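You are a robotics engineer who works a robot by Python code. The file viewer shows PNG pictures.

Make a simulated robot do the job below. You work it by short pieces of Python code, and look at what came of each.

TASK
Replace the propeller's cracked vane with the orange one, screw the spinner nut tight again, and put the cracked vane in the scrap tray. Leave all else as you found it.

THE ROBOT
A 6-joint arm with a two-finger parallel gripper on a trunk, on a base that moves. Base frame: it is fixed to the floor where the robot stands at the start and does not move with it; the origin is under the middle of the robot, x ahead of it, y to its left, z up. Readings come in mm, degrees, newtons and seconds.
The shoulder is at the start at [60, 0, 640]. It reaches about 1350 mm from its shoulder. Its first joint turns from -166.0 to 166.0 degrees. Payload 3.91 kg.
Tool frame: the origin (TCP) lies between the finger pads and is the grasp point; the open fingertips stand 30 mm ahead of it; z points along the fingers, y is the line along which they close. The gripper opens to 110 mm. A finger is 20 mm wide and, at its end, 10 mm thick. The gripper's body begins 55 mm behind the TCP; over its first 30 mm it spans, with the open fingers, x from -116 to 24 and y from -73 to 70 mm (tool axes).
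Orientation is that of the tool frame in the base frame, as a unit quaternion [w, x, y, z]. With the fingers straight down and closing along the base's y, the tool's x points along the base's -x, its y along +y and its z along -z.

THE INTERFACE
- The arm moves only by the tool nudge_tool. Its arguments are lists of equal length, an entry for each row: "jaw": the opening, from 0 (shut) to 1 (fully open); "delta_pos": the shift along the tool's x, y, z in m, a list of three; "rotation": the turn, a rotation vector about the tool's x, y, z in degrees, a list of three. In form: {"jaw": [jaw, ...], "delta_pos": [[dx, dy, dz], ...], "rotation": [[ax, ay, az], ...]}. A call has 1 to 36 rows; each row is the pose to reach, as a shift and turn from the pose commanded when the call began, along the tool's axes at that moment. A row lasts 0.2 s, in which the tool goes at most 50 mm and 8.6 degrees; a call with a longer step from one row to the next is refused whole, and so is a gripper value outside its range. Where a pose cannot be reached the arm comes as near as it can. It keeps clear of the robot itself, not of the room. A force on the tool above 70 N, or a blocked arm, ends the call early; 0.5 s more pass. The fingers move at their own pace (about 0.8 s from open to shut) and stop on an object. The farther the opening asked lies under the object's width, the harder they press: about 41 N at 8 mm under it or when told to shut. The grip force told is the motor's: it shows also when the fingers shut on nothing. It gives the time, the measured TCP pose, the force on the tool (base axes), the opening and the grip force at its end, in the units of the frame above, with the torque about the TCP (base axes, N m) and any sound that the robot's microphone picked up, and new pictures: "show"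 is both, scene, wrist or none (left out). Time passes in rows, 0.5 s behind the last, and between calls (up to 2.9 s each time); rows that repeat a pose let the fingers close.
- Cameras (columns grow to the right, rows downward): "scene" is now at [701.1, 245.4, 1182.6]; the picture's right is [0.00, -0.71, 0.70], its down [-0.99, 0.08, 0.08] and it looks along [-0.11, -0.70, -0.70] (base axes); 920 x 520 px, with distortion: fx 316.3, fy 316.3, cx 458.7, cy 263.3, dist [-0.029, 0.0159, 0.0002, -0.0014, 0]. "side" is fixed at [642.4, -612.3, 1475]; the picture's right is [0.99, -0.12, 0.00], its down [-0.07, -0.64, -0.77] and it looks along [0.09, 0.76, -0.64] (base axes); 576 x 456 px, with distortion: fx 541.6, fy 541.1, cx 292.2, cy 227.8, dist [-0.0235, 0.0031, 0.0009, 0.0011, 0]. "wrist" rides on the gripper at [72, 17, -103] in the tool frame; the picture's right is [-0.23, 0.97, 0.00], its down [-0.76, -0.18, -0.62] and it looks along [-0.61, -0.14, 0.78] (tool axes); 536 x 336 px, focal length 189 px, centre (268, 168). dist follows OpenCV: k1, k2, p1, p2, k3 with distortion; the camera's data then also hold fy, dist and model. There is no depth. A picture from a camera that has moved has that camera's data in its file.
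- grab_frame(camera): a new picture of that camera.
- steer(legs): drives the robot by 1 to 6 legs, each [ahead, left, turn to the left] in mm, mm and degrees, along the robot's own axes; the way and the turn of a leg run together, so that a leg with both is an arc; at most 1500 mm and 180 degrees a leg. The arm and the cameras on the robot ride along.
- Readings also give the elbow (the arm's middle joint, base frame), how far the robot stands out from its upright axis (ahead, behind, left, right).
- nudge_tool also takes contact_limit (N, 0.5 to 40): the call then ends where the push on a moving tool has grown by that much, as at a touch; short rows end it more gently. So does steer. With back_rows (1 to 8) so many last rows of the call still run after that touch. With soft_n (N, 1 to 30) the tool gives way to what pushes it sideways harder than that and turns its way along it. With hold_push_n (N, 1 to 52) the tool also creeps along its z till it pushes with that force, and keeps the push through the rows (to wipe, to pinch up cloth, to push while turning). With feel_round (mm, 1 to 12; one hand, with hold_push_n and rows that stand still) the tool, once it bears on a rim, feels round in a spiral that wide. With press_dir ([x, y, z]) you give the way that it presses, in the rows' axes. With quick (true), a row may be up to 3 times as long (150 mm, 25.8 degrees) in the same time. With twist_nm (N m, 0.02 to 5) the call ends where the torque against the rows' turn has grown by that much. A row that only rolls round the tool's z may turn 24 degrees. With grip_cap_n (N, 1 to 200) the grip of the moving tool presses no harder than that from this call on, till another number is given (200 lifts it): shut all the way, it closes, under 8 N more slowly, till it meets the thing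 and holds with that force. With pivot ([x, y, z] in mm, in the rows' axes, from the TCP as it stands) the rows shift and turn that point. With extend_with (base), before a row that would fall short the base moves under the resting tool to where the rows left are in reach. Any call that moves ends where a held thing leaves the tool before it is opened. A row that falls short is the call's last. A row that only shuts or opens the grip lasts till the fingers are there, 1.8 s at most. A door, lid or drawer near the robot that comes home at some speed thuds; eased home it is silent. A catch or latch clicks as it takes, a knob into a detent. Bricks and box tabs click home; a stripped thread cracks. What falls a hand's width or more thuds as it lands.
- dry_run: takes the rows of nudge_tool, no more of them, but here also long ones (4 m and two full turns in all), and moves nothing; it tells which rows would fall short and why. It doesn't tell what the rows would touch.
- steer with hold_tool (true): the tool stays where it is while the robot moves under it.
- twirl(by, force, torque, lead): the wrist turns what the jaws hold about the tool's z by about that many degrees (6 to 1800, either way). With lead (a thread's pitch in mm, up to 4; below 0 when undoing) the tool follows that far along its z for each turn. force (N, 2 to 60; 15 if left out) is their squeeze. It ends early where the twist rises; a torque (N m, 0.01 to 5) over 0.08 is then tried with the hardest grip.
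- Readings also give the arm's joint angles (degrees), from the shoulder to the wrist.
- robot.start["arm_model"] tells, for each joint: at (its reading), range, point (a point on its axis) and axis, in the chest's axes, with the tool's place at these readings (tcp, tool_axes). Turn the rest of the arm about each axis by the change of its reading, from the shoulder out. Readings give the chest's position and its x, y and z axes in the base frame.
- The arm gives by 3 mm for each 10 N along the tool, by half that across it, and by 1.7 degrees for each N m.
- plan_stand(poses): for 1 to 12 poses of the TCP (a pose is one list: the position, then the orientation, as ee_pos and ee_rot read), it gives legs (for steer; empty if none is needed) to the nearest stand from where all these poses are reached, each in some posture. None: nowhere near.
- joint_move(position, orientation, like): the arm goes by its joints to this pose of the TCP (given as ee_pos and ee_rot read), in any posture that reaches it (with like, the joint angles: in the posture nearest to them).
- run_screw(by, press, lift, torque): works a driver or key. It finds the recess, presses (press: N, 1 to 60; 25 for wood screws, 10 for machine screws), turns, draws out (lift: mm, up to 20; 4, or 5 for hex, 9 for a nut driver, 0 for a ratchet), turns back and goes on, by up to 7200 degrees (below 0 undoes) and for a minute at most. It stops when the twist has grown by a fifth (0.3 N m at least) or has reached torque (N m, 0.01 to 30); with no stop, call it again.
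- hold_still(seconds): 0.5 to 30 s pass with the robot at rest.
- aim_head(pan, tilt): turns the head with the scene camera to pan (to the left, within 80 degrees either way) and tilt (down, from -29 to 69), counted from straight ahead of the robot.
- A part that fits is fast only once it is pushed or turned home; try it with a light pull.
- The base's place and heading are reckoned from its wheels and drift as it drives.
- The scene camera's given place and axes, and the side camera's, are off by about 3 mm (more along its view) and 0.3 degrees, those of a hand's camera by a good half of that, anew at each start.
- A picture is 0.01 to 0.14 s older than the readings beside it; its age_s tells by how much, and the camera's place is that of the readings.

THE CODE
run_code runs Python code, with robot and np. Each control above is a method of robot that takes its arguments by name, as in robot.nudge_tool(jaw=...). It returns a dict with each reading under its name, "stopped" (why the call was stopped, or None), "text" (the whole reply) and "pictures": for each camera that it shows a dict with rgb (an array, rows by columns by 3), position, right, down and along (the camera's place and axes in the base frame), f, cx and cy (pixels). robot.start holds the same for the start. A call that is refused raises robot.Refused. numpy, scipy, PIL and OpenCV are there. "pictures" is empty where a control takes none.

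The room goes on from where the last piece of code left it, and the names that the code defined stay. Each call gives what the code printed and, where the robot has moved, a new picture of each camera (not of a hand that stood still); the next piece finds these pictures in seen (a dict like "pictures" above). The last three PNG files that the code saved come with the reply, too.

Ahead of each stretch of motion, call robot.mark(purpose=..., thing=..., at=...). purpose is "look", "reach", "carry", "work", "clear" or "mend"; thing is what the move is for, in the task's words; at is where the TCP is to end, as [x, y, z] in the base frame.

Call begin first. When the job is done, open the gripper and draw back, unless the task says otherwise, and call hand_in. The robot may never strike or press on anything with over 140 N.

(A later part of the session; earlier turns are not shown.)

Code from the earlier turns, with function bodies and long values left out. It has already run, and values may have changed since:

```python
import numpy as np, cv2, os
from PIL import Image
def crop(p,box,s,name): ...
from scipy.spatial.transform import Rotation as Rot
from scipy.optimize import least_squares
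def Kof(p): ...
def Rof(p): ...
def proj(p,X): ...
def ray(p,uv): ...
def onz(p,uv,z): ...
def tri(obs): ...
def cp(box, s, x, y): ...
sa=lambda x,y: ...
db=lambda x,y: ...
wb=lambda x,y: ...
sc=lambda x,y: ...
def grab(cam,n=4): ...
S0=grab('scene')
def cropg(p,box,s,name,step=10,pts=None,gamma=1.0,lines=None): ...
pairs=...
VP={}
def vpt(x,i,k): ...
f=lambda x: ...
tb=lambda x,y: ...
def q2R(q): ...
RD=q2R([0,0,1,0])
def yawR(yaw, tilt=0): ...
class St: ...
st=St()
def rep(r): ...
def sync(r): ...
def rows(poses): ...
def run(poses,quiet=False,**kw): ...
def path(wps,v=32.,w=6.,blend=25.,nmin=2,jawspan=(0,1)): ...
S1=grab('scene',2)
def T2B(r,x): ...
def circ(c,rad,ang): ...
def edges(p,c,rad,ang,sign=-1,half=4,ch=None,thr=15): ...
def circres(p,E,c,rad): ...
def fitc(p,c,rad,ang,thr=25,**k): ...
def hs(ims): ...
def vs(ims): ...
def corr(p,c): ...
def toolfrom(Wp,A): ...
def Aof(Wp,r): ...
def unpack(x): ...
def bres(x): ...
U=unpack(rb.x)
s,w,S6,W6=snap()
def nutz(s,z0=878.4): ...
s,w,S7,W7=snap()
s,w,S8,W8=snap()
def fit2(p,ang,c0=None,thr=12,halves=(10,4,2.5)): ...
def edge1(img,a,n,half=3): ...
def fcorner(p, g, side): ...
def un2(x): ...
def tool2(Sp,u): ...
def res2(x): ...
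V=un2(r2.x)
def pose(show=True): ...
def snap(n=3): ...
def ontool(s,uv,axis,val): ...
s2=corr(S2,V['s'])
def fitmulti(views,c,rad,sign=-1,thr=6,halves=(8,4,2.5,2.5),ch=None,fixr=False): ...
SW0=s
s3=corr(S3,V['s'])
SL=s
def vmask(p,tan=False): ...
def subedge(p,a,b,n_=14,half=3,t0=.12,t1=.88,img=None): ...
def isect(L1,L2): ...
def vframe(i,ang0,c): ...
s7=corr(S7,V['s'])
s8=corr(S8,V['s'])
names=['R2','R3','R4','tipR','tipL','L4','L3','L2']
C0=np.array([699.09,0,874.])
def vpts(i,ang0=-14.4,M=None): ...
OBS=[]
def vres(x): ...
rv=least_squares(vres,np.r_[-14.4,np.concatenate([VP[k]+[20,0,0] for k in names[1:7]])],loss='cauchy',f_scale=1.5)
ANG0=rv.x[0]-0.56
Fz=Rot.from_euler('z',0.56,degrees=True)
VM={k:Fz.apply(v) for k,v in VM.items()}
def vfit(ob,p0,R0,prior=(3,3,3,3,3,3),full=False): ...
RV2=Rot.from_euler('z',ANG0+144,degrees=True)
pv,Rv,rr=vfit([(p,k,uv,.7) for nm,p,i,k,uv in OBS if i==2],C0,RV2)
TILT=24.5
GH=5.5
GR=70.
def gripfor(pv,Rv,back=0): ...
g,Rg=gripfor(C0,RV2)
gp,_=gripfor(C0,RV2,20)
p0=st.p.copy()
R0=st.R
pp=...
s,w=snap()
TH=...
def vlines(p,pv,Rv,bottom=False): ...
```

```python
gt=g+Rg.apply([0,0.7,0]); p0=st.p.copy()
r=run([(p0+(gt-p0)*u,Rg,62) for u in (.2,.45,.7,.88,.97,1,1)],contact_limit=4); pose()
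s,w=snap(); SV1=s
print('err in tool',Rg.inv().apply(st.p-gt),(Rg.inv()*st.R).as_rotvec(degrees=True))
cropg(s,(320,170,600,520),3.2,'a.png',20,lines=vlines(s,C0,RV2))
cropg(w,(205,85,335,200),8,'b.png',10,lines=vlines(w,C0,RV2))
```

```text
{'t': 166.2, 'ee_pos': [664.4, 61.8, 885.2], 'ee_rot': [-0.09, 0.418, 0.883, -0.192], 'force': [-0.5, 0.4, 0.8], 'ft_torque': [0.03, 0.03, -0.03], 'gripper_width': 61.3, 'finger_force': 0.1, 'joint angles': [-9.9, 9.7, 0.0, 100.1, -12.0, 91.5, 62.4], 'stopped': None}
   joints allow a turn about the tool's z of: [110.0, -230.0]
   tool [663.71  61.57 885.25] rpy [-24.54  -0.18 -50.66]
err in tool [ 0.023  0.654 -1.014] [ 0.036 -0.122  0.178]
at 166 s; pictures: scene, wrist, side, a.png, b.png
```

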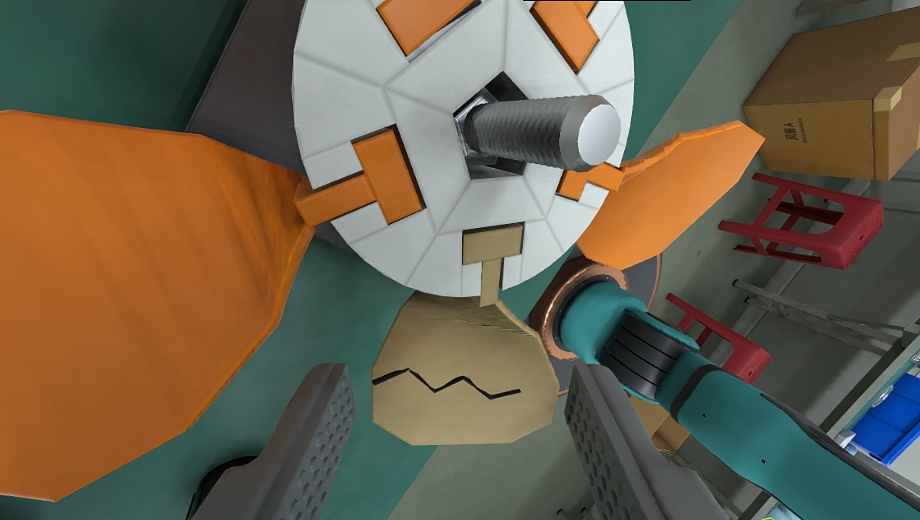

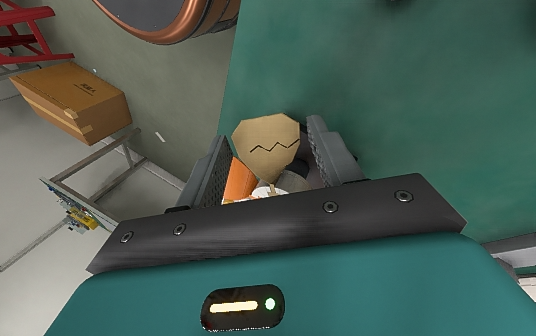

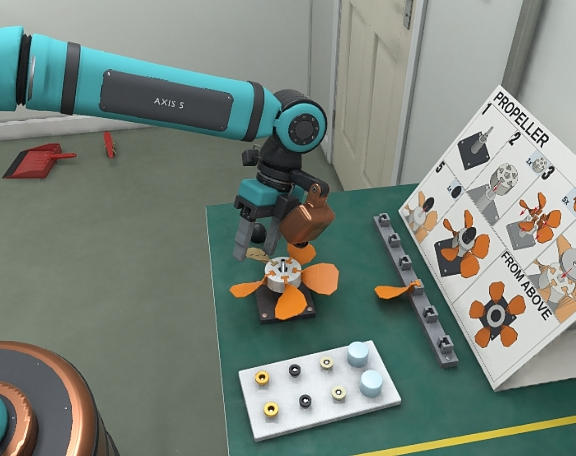

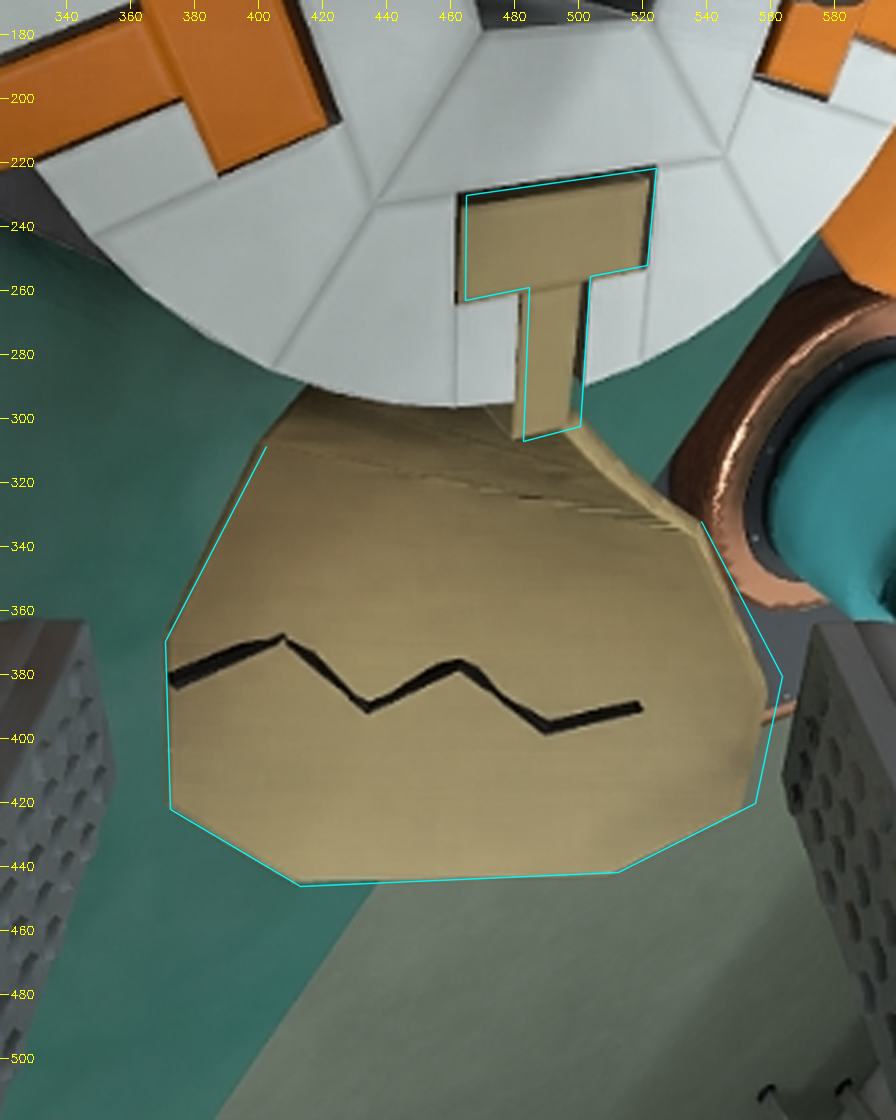

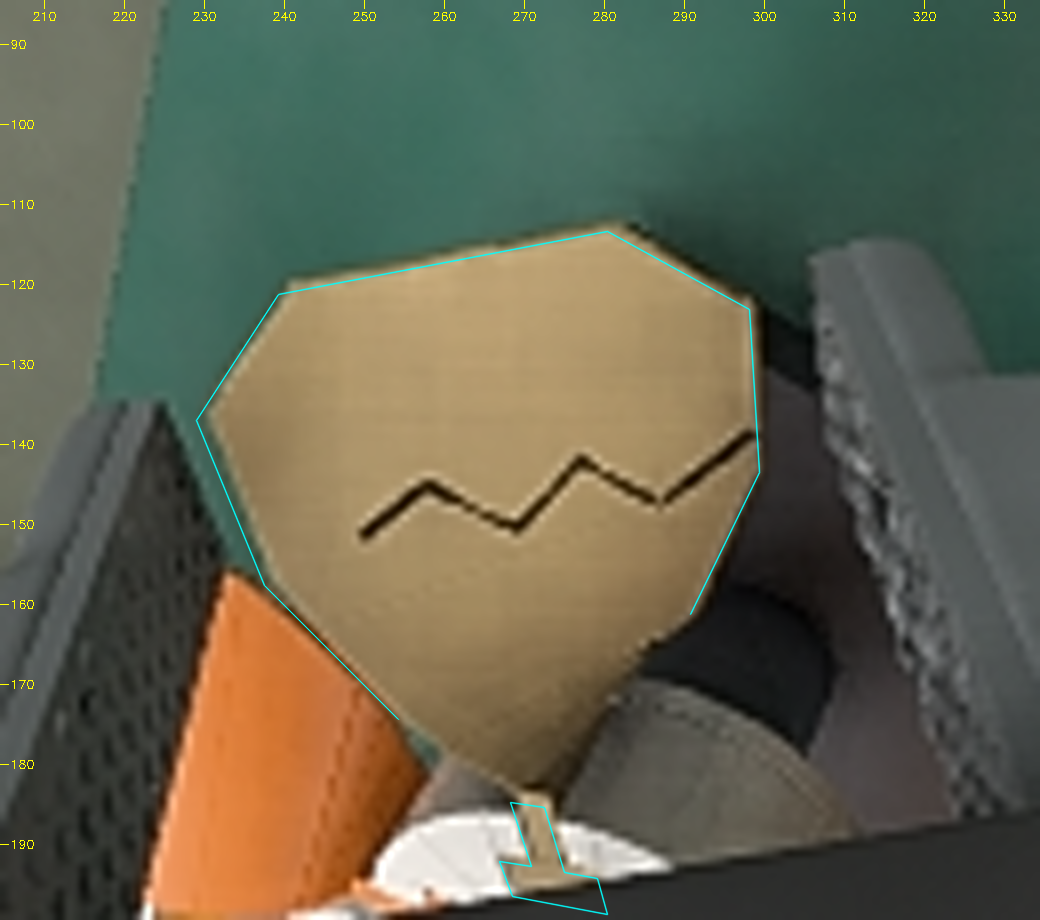

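```python
p1=st.p+st.R.apply([0,-0.3,0.8]);R0=st.R
r=run([(p1,R0,61),(p1,R0,61),(p1,R0,0),(p1,R0,0),(p1,R0,0)],grip_cap_n=200); pose()
s,w=snap(); SV2=s
cropg(s,(320,170,600,520),3.2,'a.png',20,lines=vlines(s,C0,RV2))
cropg(w,(205,85,335,200),8,'b.png',10,lines=vlines(w,C0,RV2))
```

```text
{'t': 167.6, 'ee_pos': [664.5, 61.6, 884.7], 'ee_rot': [-0.089, 0.417, 0.884, -0.194], 'force': [0.0, 0.0, 1.7], 'ft_torque': [-0.02, 0.0, 0.0], 'gripper_width': 50.9, 'finger_force': 40.5, 'joint angles': [-9.9, 9.7, 0.0, 100.1, -12.1, 91.6, 62.4], 'stopped': None}
   mean force: [0.29, 0.03, 0.28] | joints allow a turn about the tool's z of: [110.0, -230.0]
   tool [663.84  61.4  884.88] rpy [-24.67  -0.2  -50.64]
at 168 s; pictures: scene, wrist, side, a.png, b.png
```

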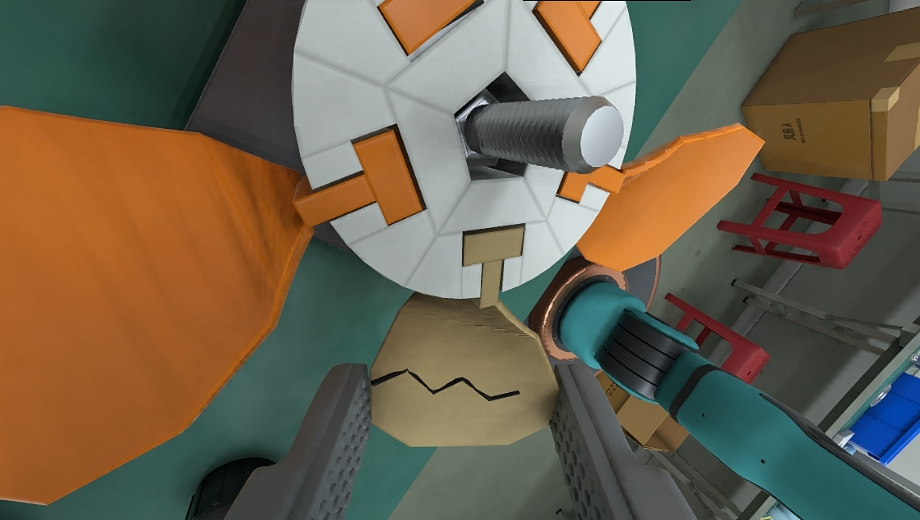

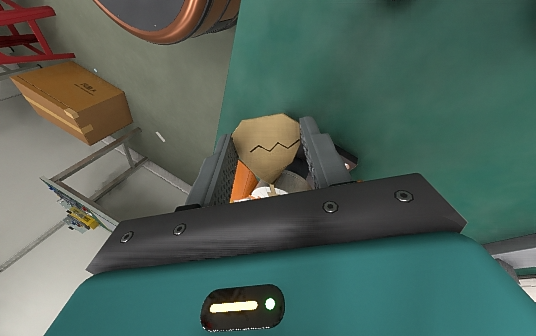

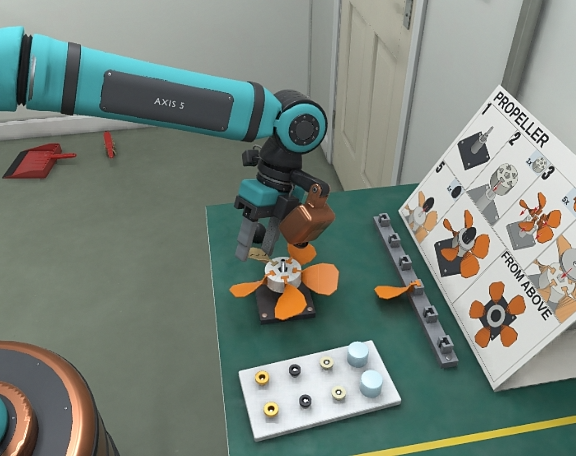

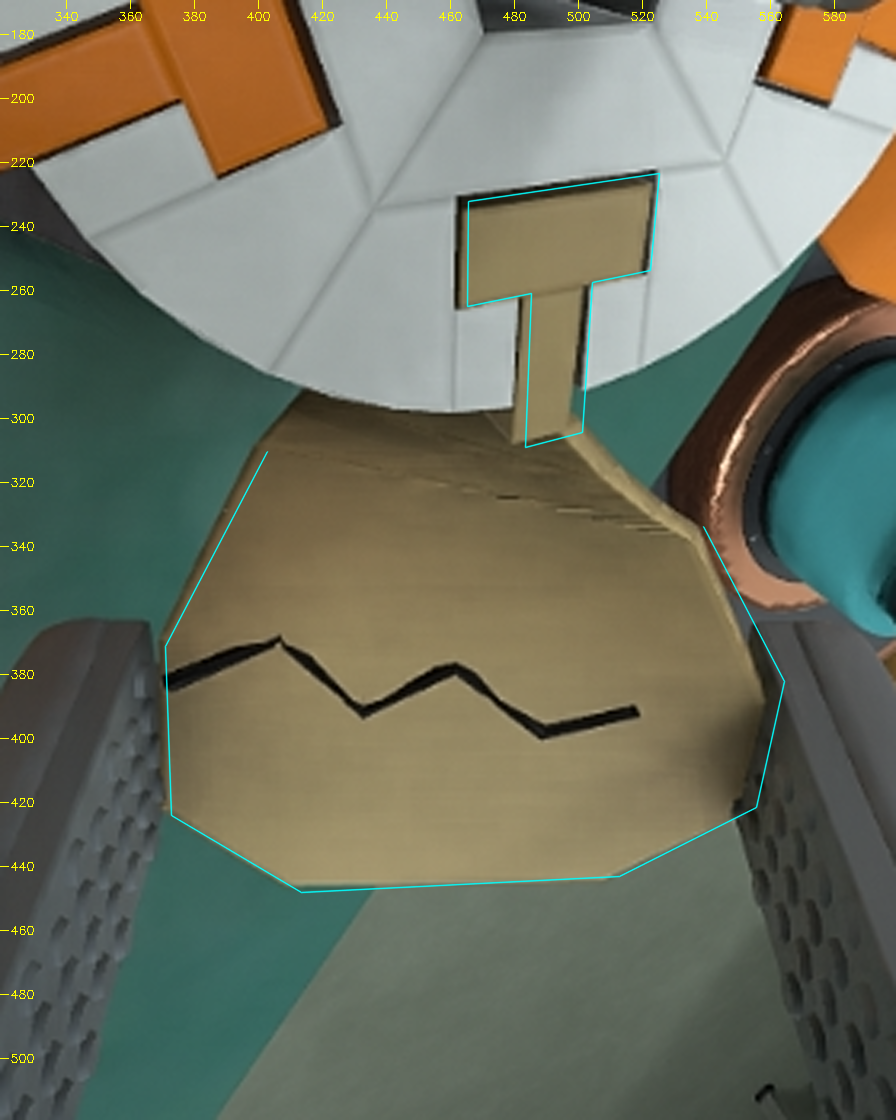

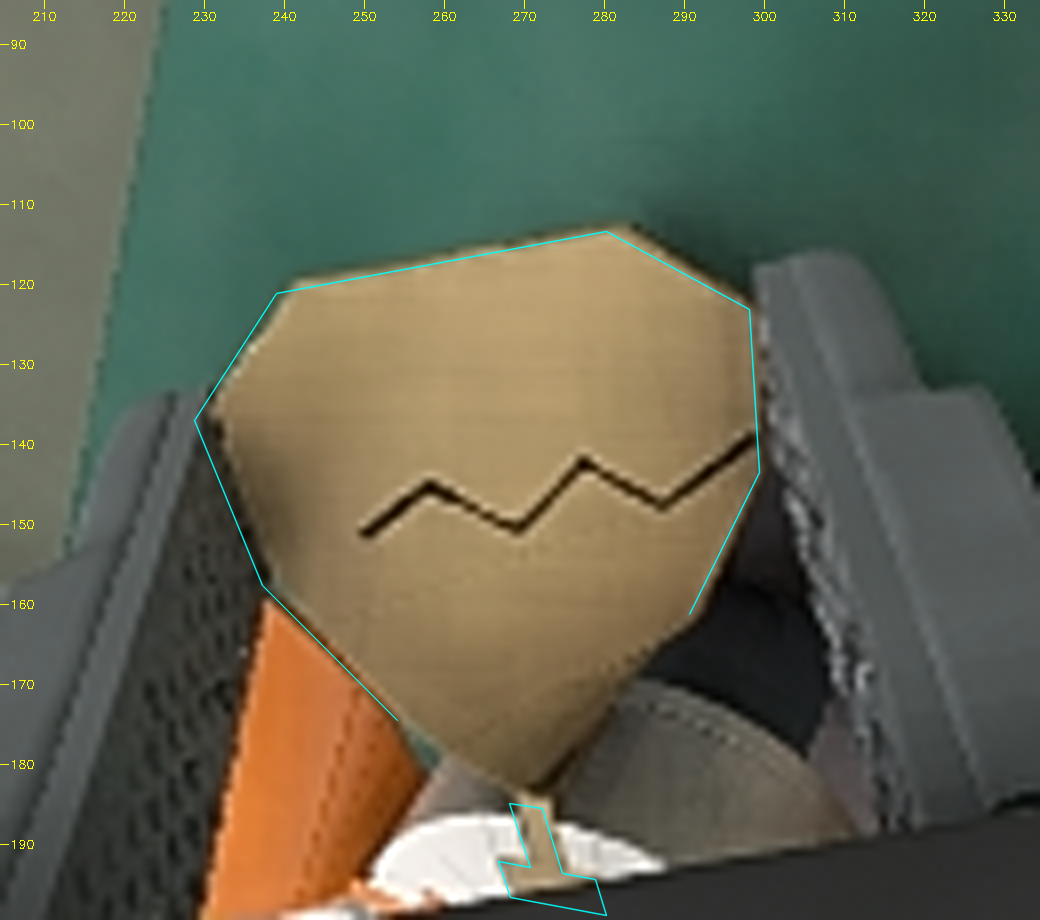

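```python
robot.mark(purpose='work',thing='cracked vane out of its slot',at=(st.p+[0,0,30]).round(1).tolist())
GV=(st.p.copy(),st.R)
p0=st.p.copy();R0=st.R
r=run([(p0+[0,0,d],R0,0) for d in (1,2.5,4.5,7,9.5,12,12)],contact_limit=4); pose()
s,w=snap(); SV3=s
cropg(s,(320,130,600,480),3.2,'a.png',20,lines=vlines(s,C0+st.p-p0,RV2))
```

```text
{'t': 169.2, 'ee_pos': [665.4, 60.8, 896.0], 'ee_rot': [-0.089, 0.418, 0.883, -0.193], 'force': [1.1, -0.1, 0.0], 'ft_torque': [0.02, -0.03, 0.02], 'gripper_width': 50.9, 'finger_force': 41.2, 'joint angles': [-9.8, 9.5, 0.0, 99.2, -12.1, 92.7, 62.2], 'stopped': None}
   joints allow a turn about the tool's z of: [110.0, -230.0]
   tool [663.85  61.14 896.01] rpy [-24.64  -0.16 -50.65]
at 169 s; pictures: scene, wrist, side, a.png
```

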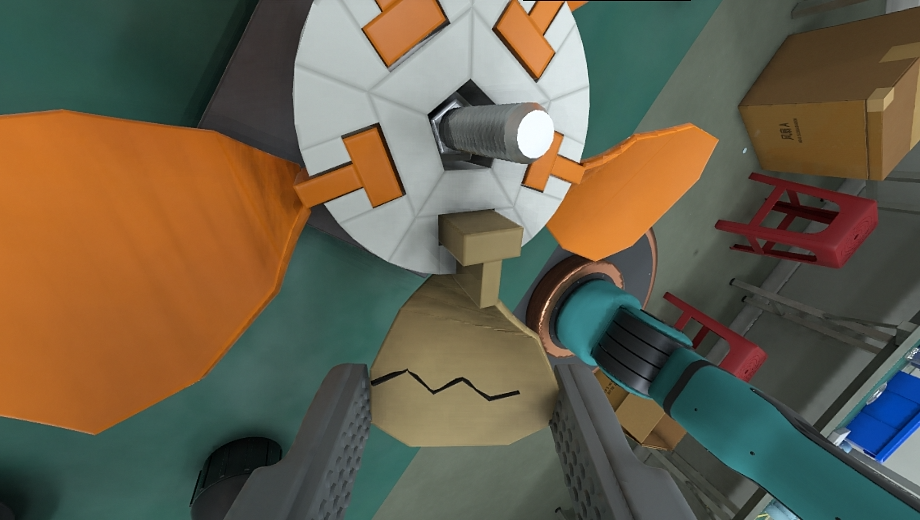

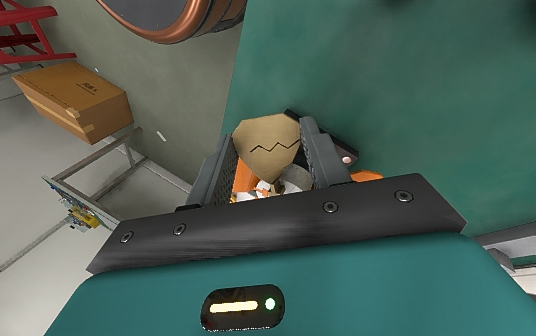

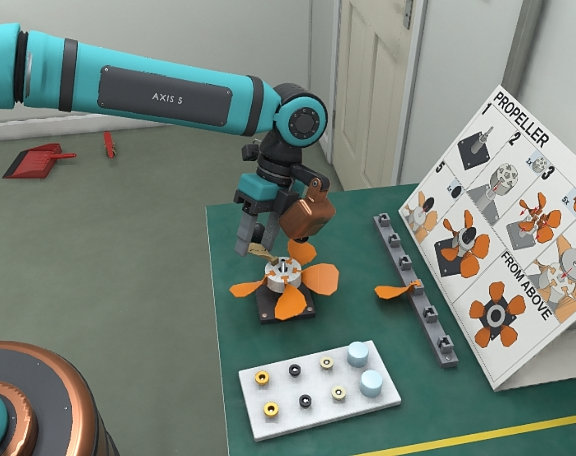

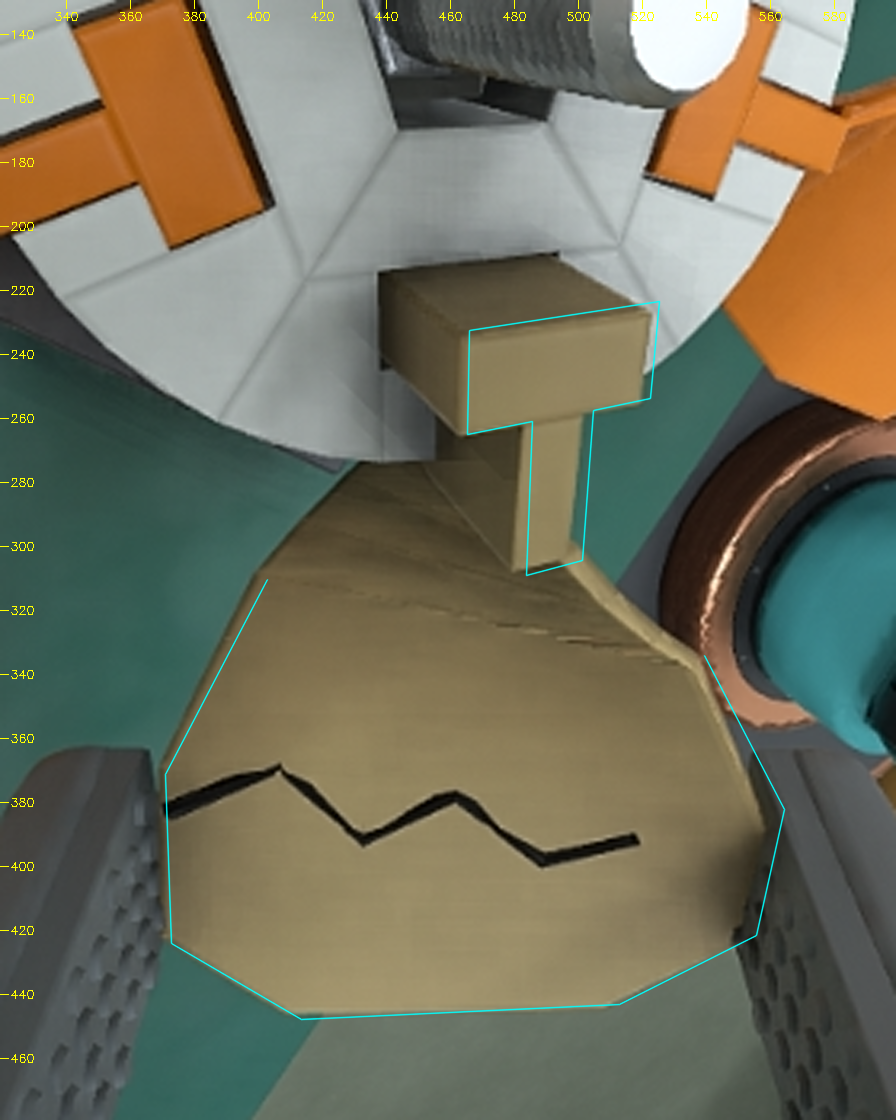

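```python
p0=st.p.copy();R0=st.R
r=run([(p0+[0,0,d],R0,0) for d in (2,5,8,11,14,16,16)],contact_limit=4); pose()
s,w=snap(); SV4=s; WV4=w
cropg(s,(385,160,545,320),7,'a.png',10,gamma=.75)
```

```text
{'t': 170.8, 'ee_pos': [663.3, 61.7, 912.6], 'ee_rot': [-0.089, 0.418, 0.883, -0.193], 'force': [-0.8, 0.5, -0.4], 'ft_torque': [0.0, 0.01, 0.02], 'gripper_width': 50.9, 'finger_force': 40.8, 'joint angles': [-9.9, 9.0, 0.0, 98.0, -12.1, 94.3, 61.9], 'stopped': None}
   joints allow a turn about the tool's z of: [110.0, -230.0]
   tool [663.15  61.54 912.41] rpy [-24.66  -0.16 -50.66]
at 171 s; pictures: scene, wrist, side, a.png
```

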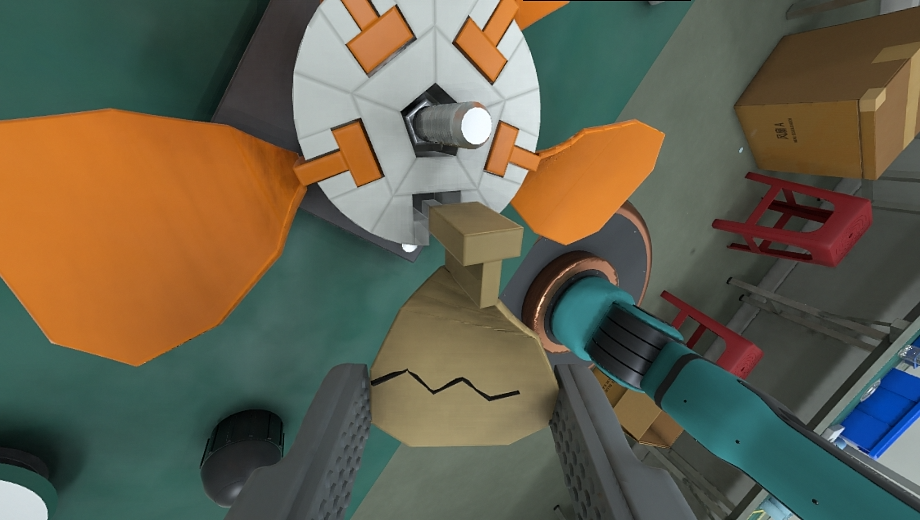

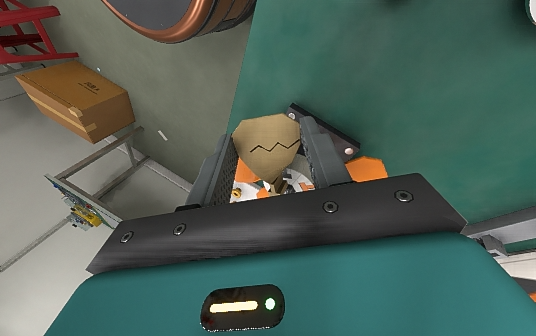

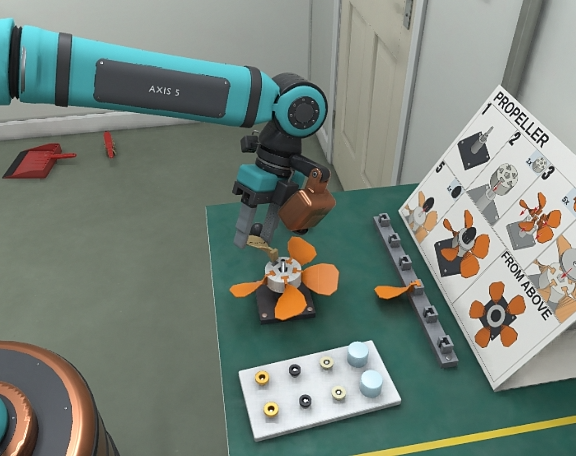

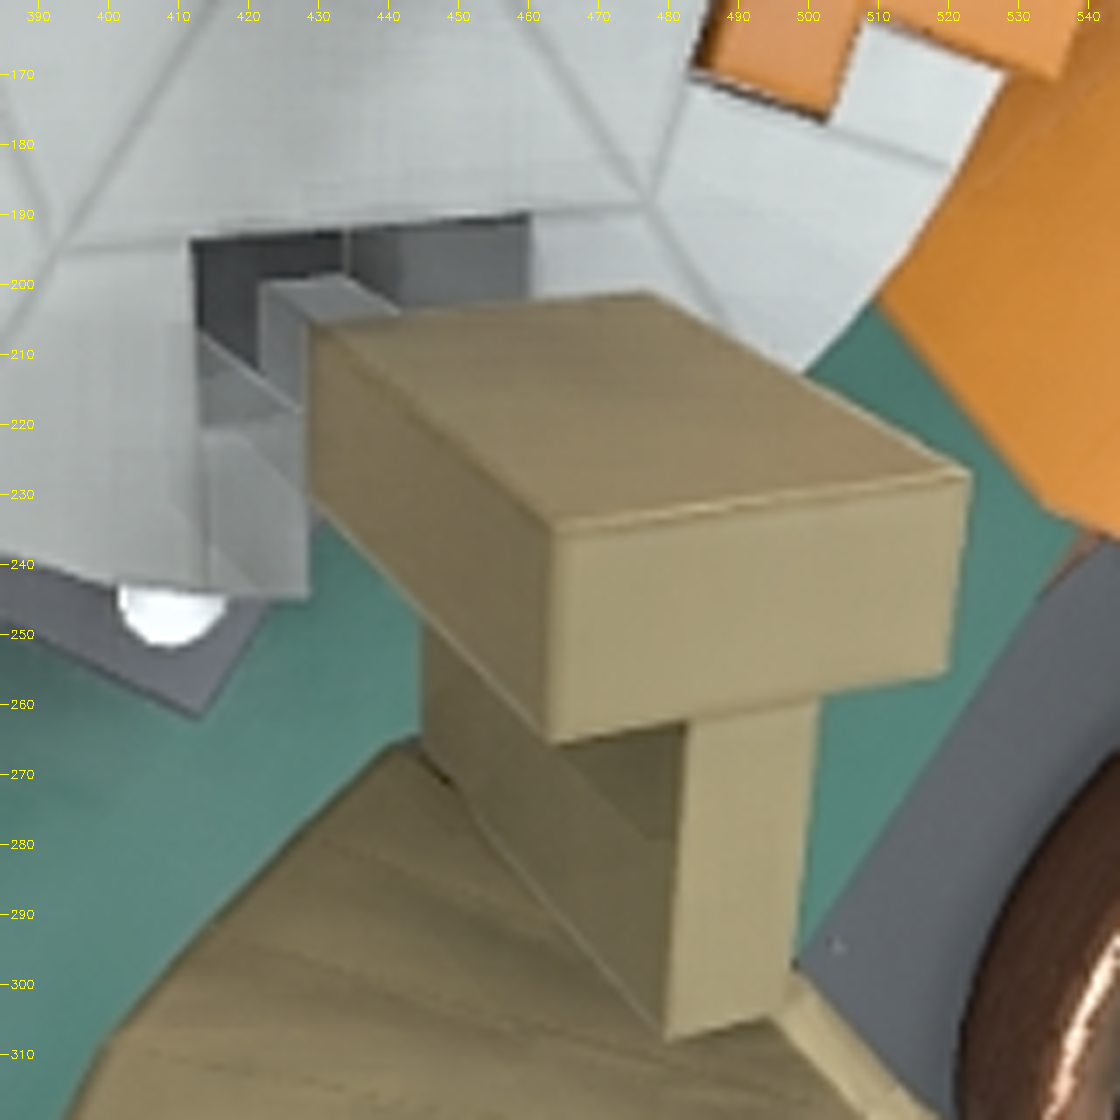

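```python
s0=corr(S0,V['s']); s1=corr(S1,V['s'])
cropg(s1,(465,225,630,375),6,'a.png',10)
cropg(s0,(515,180,610,260),10,'b.png',10)
print('impeller shaft top',tri([(s0,(581,140.5)),(s1,(591,147))]))
print('blue cyl',tri([(s0,(621,147.5)),(s1,(649,153))]),tri([(s0,(630,177)),(s1,(660,197))]))
```

```text
impeller shaft top (array([ 880.4, -395.1,  888.7]), array([-0.,  0.,  0., -0.]))
blue cyl (array([ 936.1, -734.8,  852.7]), array([ 0.2, -0.9, -0.1,  0.6])) (array([ 862.1, -816.8,  856.5]), array([ 0.4, -0.6, -0.3,  0.4]))
at 171 s; pictures: a.png, b.png
```

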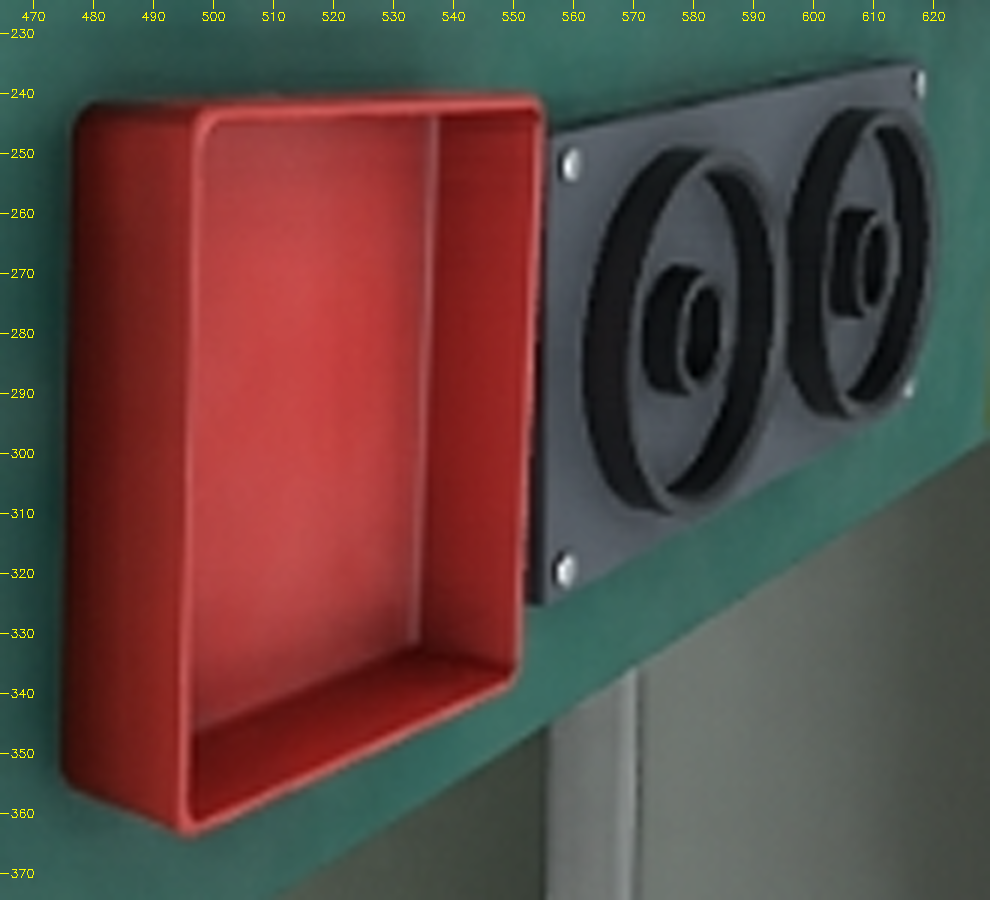

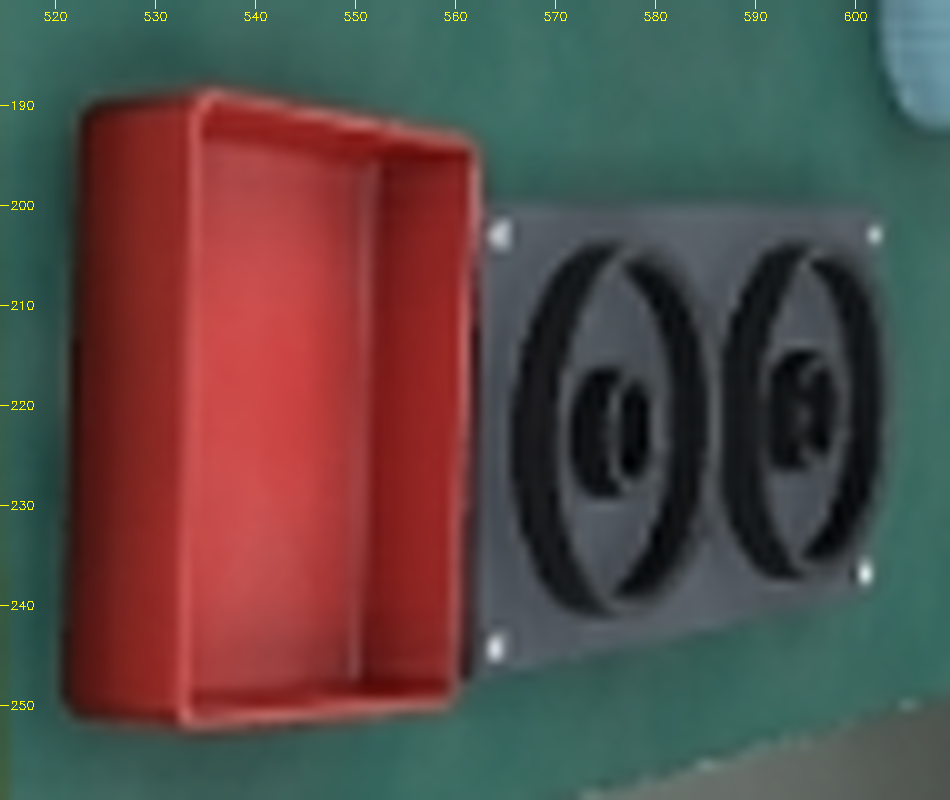

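```python
TC=[tri([(s0,a),(s1,b)]) for a,b in (((534.5,188.5),(497.5,242)),((562.3,193.5),(555.3,240.5)),((560,250),(550.5,338.3)),((532.8,252),(495,363.5)))]
for t in TC: print(t)
print([onz(s1,u,800.5).round() for u in ((477,242),(474.5,355))])
TRAY=np.mean([t[0] for t in TC],0); print(TRAY)
tx=TRAY[0]-20; ty=TRAY[1]
robot.mark(purpose='carry',thing='cracked vane to the scrap tray',at=[round(tx),round(ty),841])
p0=st.p.copy();R0=st.R
pp=path([(p0+[-3,0,45],R0,0),([668,-80,965],yawR(-28,15),0),([tx,ty+30,945],yawR(0,0),0),([tx,ty,905],yawR(1,0),0),([tx,ty,885],yawR(1,0),0)],v=36,w=7,blend=22)
print(len(pp),robot.dry_run(**rows(pp))['text']); r=run(pp); pose()
s,w=snap(); ST0=s
```

```text
(array([ 783.3, -321.7,  828.1]), array([-0.2, -0.2,  0.1,  0.1]))
(array([ 782.1, -437.9,  829.6]), array([ 0.,  0., -0., -0.]))
(array([ 652.9, -437.4,  828.9]), array([-0.1, -0. ,  0.1,  0. ]))
(array([ 654.2, -321.1,  828.4]), array([-0.2, -0.1,  0.1,  0. ]))
[array([ 782., -321.,  800.]), array([ 656., -319.,  800.])]
[ 718.125 -379.525  828.75 ]
20 every row is in reach
{'t': 176.1, 'ee_pos': [700.1, -380.0, 885.2], 'ee_rot': [-0.001, -0.012, 1.0, 0.001], 'force': [-0.4, -0.3, 0.9], 'ft_torque': [0.01, 0.01, -0.08], 'gripper_width': 50.9, 'finger_force': 40.8, 'joint angles': [30.8, 15.3, 0.0, 90.7, 0.1, 73.9, -32.1], 'stopped': None}
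   joints allow a turn about the tool's z of: [200.0, -140.0]
   tool [ 698.81 -379.76  884.21] rpy [0.15 0.16 1.17]
at 176 s; pictures: scene, wrist, side
```

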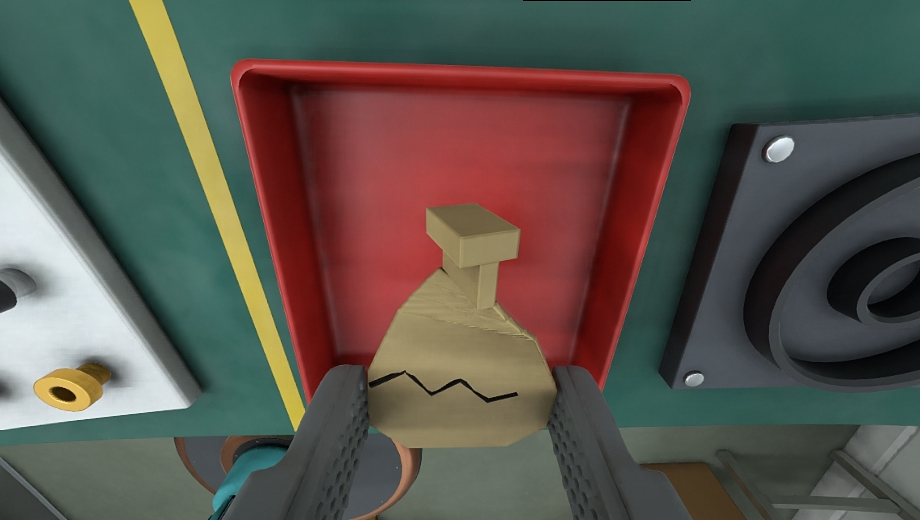

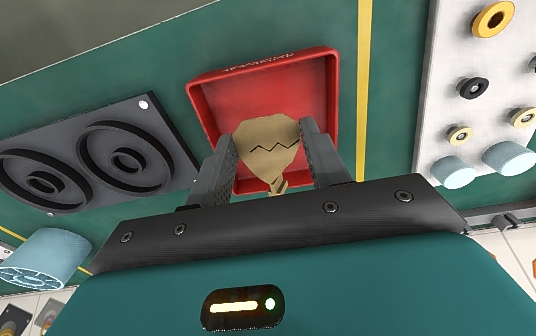

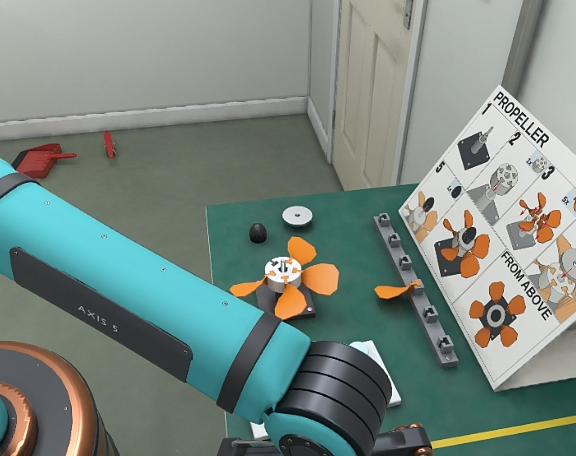

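```python
wl=corr(grab('wrist',8),U['w'])
def rect(p,o,ex,ey,nx,ny,step):
    gx,gy=np.meshgrid(np.arange(nx)*step,np.arange(ny)*step)
    X=np.array(o)+gx[...,None]*np.array(ex)+gy[...,None]*np.array(ey)
    uv=proj(p,X.reshape(-1,3)).reshape(ny,nx,2).astype(np.float32)
    return cv2.remap(p['rgb'],uv[...,0],uv[...,1],cv2.INTER_CUBIC)
Image.fromarray(vs([rect(wl,[652.5,-320,832],[0,-1,0],[0,0,-1],800,240,.15),cropg(wl,(205,40,325,85),7,None,0)])).save('a.png')
```

```text
at 176 s; pictures: a.png
```

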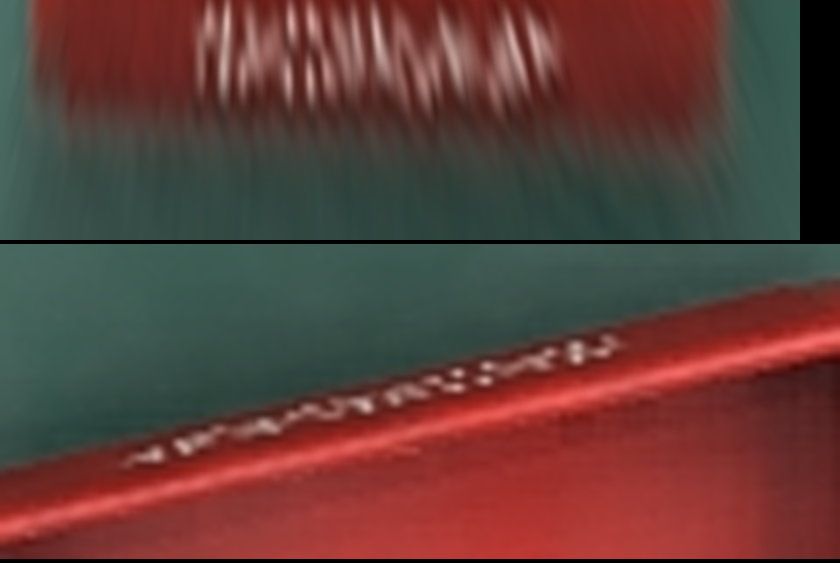

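```python
p0=st.p.copy();R0=st.R
r=run(path([(np.r_[p0[:2],849],R0,0)],v=16),quiet=True)
r=run([(np.r_[p0[:2],z],R0,0) for z in (846,843.5,841.5,839.5,837.5,836)],contact_limit=2); pose()
s,w=snap()
wl=corr(grab('wrist',8),U['w'])
Image.fromarray(vs([rect(wl,[652.5,-320,832],[0,-1,0],[0,0,-1],800,240,.15),cropg(wl,(175,10,355,85),5,None,0)])).save('a.png')
```

```text
{'t': 178.8, 'ee_pos': [700.3, -379.0, 836.6], 'ee_rot': [0.0, -0.011, 1.0, 0.002], 'force': [0.8, -0.1, 0.8], 'ft_torque': [-0.03, -0.04, -0.03], 'gripper_width': 50.9, 'finger_force': 41.3, 'joint angles': [30.7, 16.4, 0.0, 94.3, 0.2, 69.2, -32.0], 'stopped': None}
   joints allow a turn about the tool's z of: [200.0, -140.0]
   tool [ 699.59 -378.91  836.76] rpy [0.15 0.04 1.13]
at 179 s; pictures: scene, wrist, side, a.png
```

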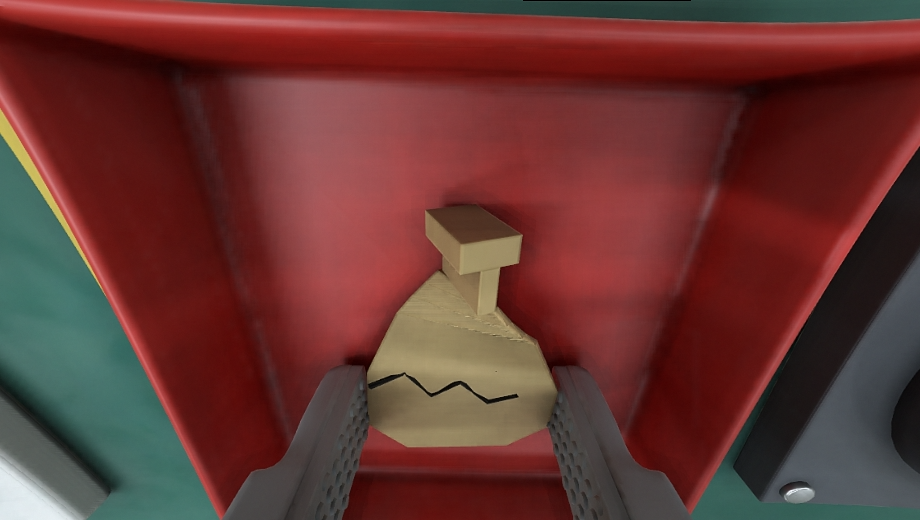

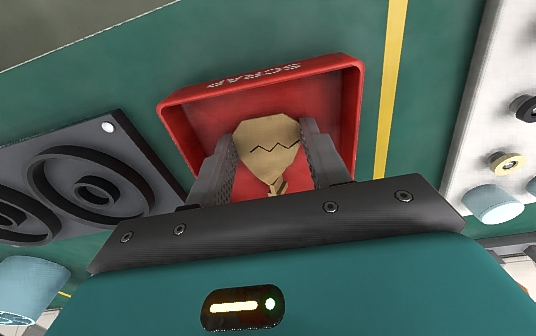

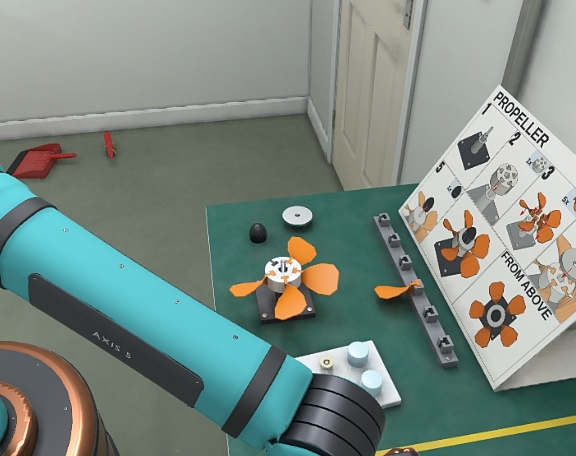

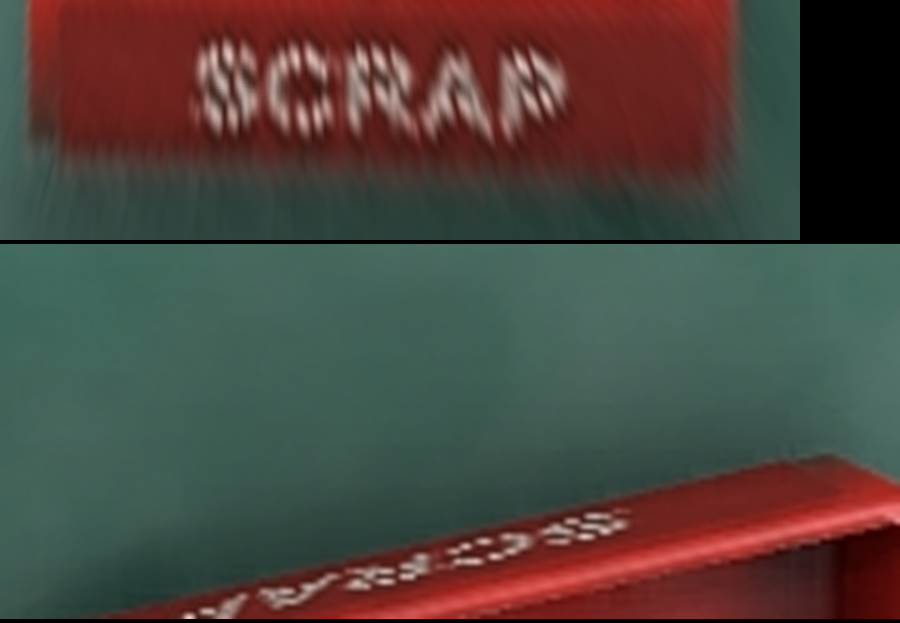

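```python
RS=Rot.from_euler('z',183.5,degrees=True); PS=np.array([919.3,-17.3,836.])-RS.apply([18.65,0,0])
obs=[(s0,k,np.array(pairs[k][0]),.5) for k in ('R3','R4','tipR','tipL','L4','L3')]
PS,RS,rr=vfit(obs,PS,RS,prior=(2,2,1.5,1,1,1.5)); print(PS,RS.as_euler('xyz',degrees=True),rr.x.round(2))
RS=Rot.from_euler('z',RS.as_euler('xyz',degrees=True)[2],degrees=True)
g,Rg=gripfor(PS,RS); gp,_=gripfor(PS,RS,22); print(g,gp)
robot.mark(purpose='clear',thing='cracked vane in the scrap tray',at=(st.p+[0,0,70]).round().tolist())
p0=st.p.copy();R0=st.R
r=run([(p0,R0,64),(p0,R0,64),(p0+[0,0,12],R0,64),(p0+[0,0,32],R0,64),(p0+[0,0,52],R0,64),(p0+[0,0,62],R0,64)],show='scene'); ST1=r['pictures']['scene']
Image.fromarray(ST1['rgb']).save('a.png'); pose()
robot.mark(purpose='reach',thing='orange vane',at=g.round(1).tolist())
pp=path([([730,-290,935],yawR(2,6),64),([850,-40,935],Rg,64),(gripfor(PS,RS,50)[0],Rg,64),(gp,Rg,64)],v=36,w=7,blend=22)
print(len(pp),robot.dry_run(**rows(pp))['text']); r=run(pp); pose()
s,w=snap(); SO0=s; WO0=w
cropg(s,(365,160,565,410),4.5,'b.png',10,lines=vlines(s,PS,RS))
```

```text
[938.771 -14.062 835.381] [  -0.159    0.145 -175.99 ] [-1.01 -1.54 -0.77 -0.16  0.14  0.51]
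[868.232  -8.822 846.275] [867.594   0.278 866.294]
{'t': 180.8, 'ee_pos': [701.3, -379.8, 896.1], 'ee_rot': [0.0, -0.011, 1.0, 0.002], 'force': [-0.6, 0.9, -0.8], 'ft_torque': [0.0, 0.01, 0.02], 'gripper_width': 63.8, 'finger_force': 0.0, 'joint angles': [30.7, 15.2, 0.0, 89.5, 0.2, 75.2, -32.0], 'stopped': None}
   joints allow a turn about the tool's z of: [200.0, -140.0]
   tool [ 700.46 -379.39  897.12] rpy [0.19 0.09 1.14]
18 every row is in reach
{'t': 185.5, 'ee_pos': [867.8, 1.1, 867.7], 'ee_rot': [0.008, -0.032, 0.977, -0.212], 'force': [0.1, -0.3, -0.4], 'ft_torque': [0.01, 0.01, -0.02], 'gripper_width': 63.8, 'finger_force': 0.1, 'joint angles': [-6.1, 21.8, 0.0, 85.1, -25.4, 75.2, 9.3], 'stopped': None}
   joints allow a turn about the tool's z of: [160.0, -180.0]
   tool [866.39   0.41 866.94] rpy [-24.55  -0.12   3.81]
at 186 s; pictures: scene, wrist, side, a.png, b.png
```

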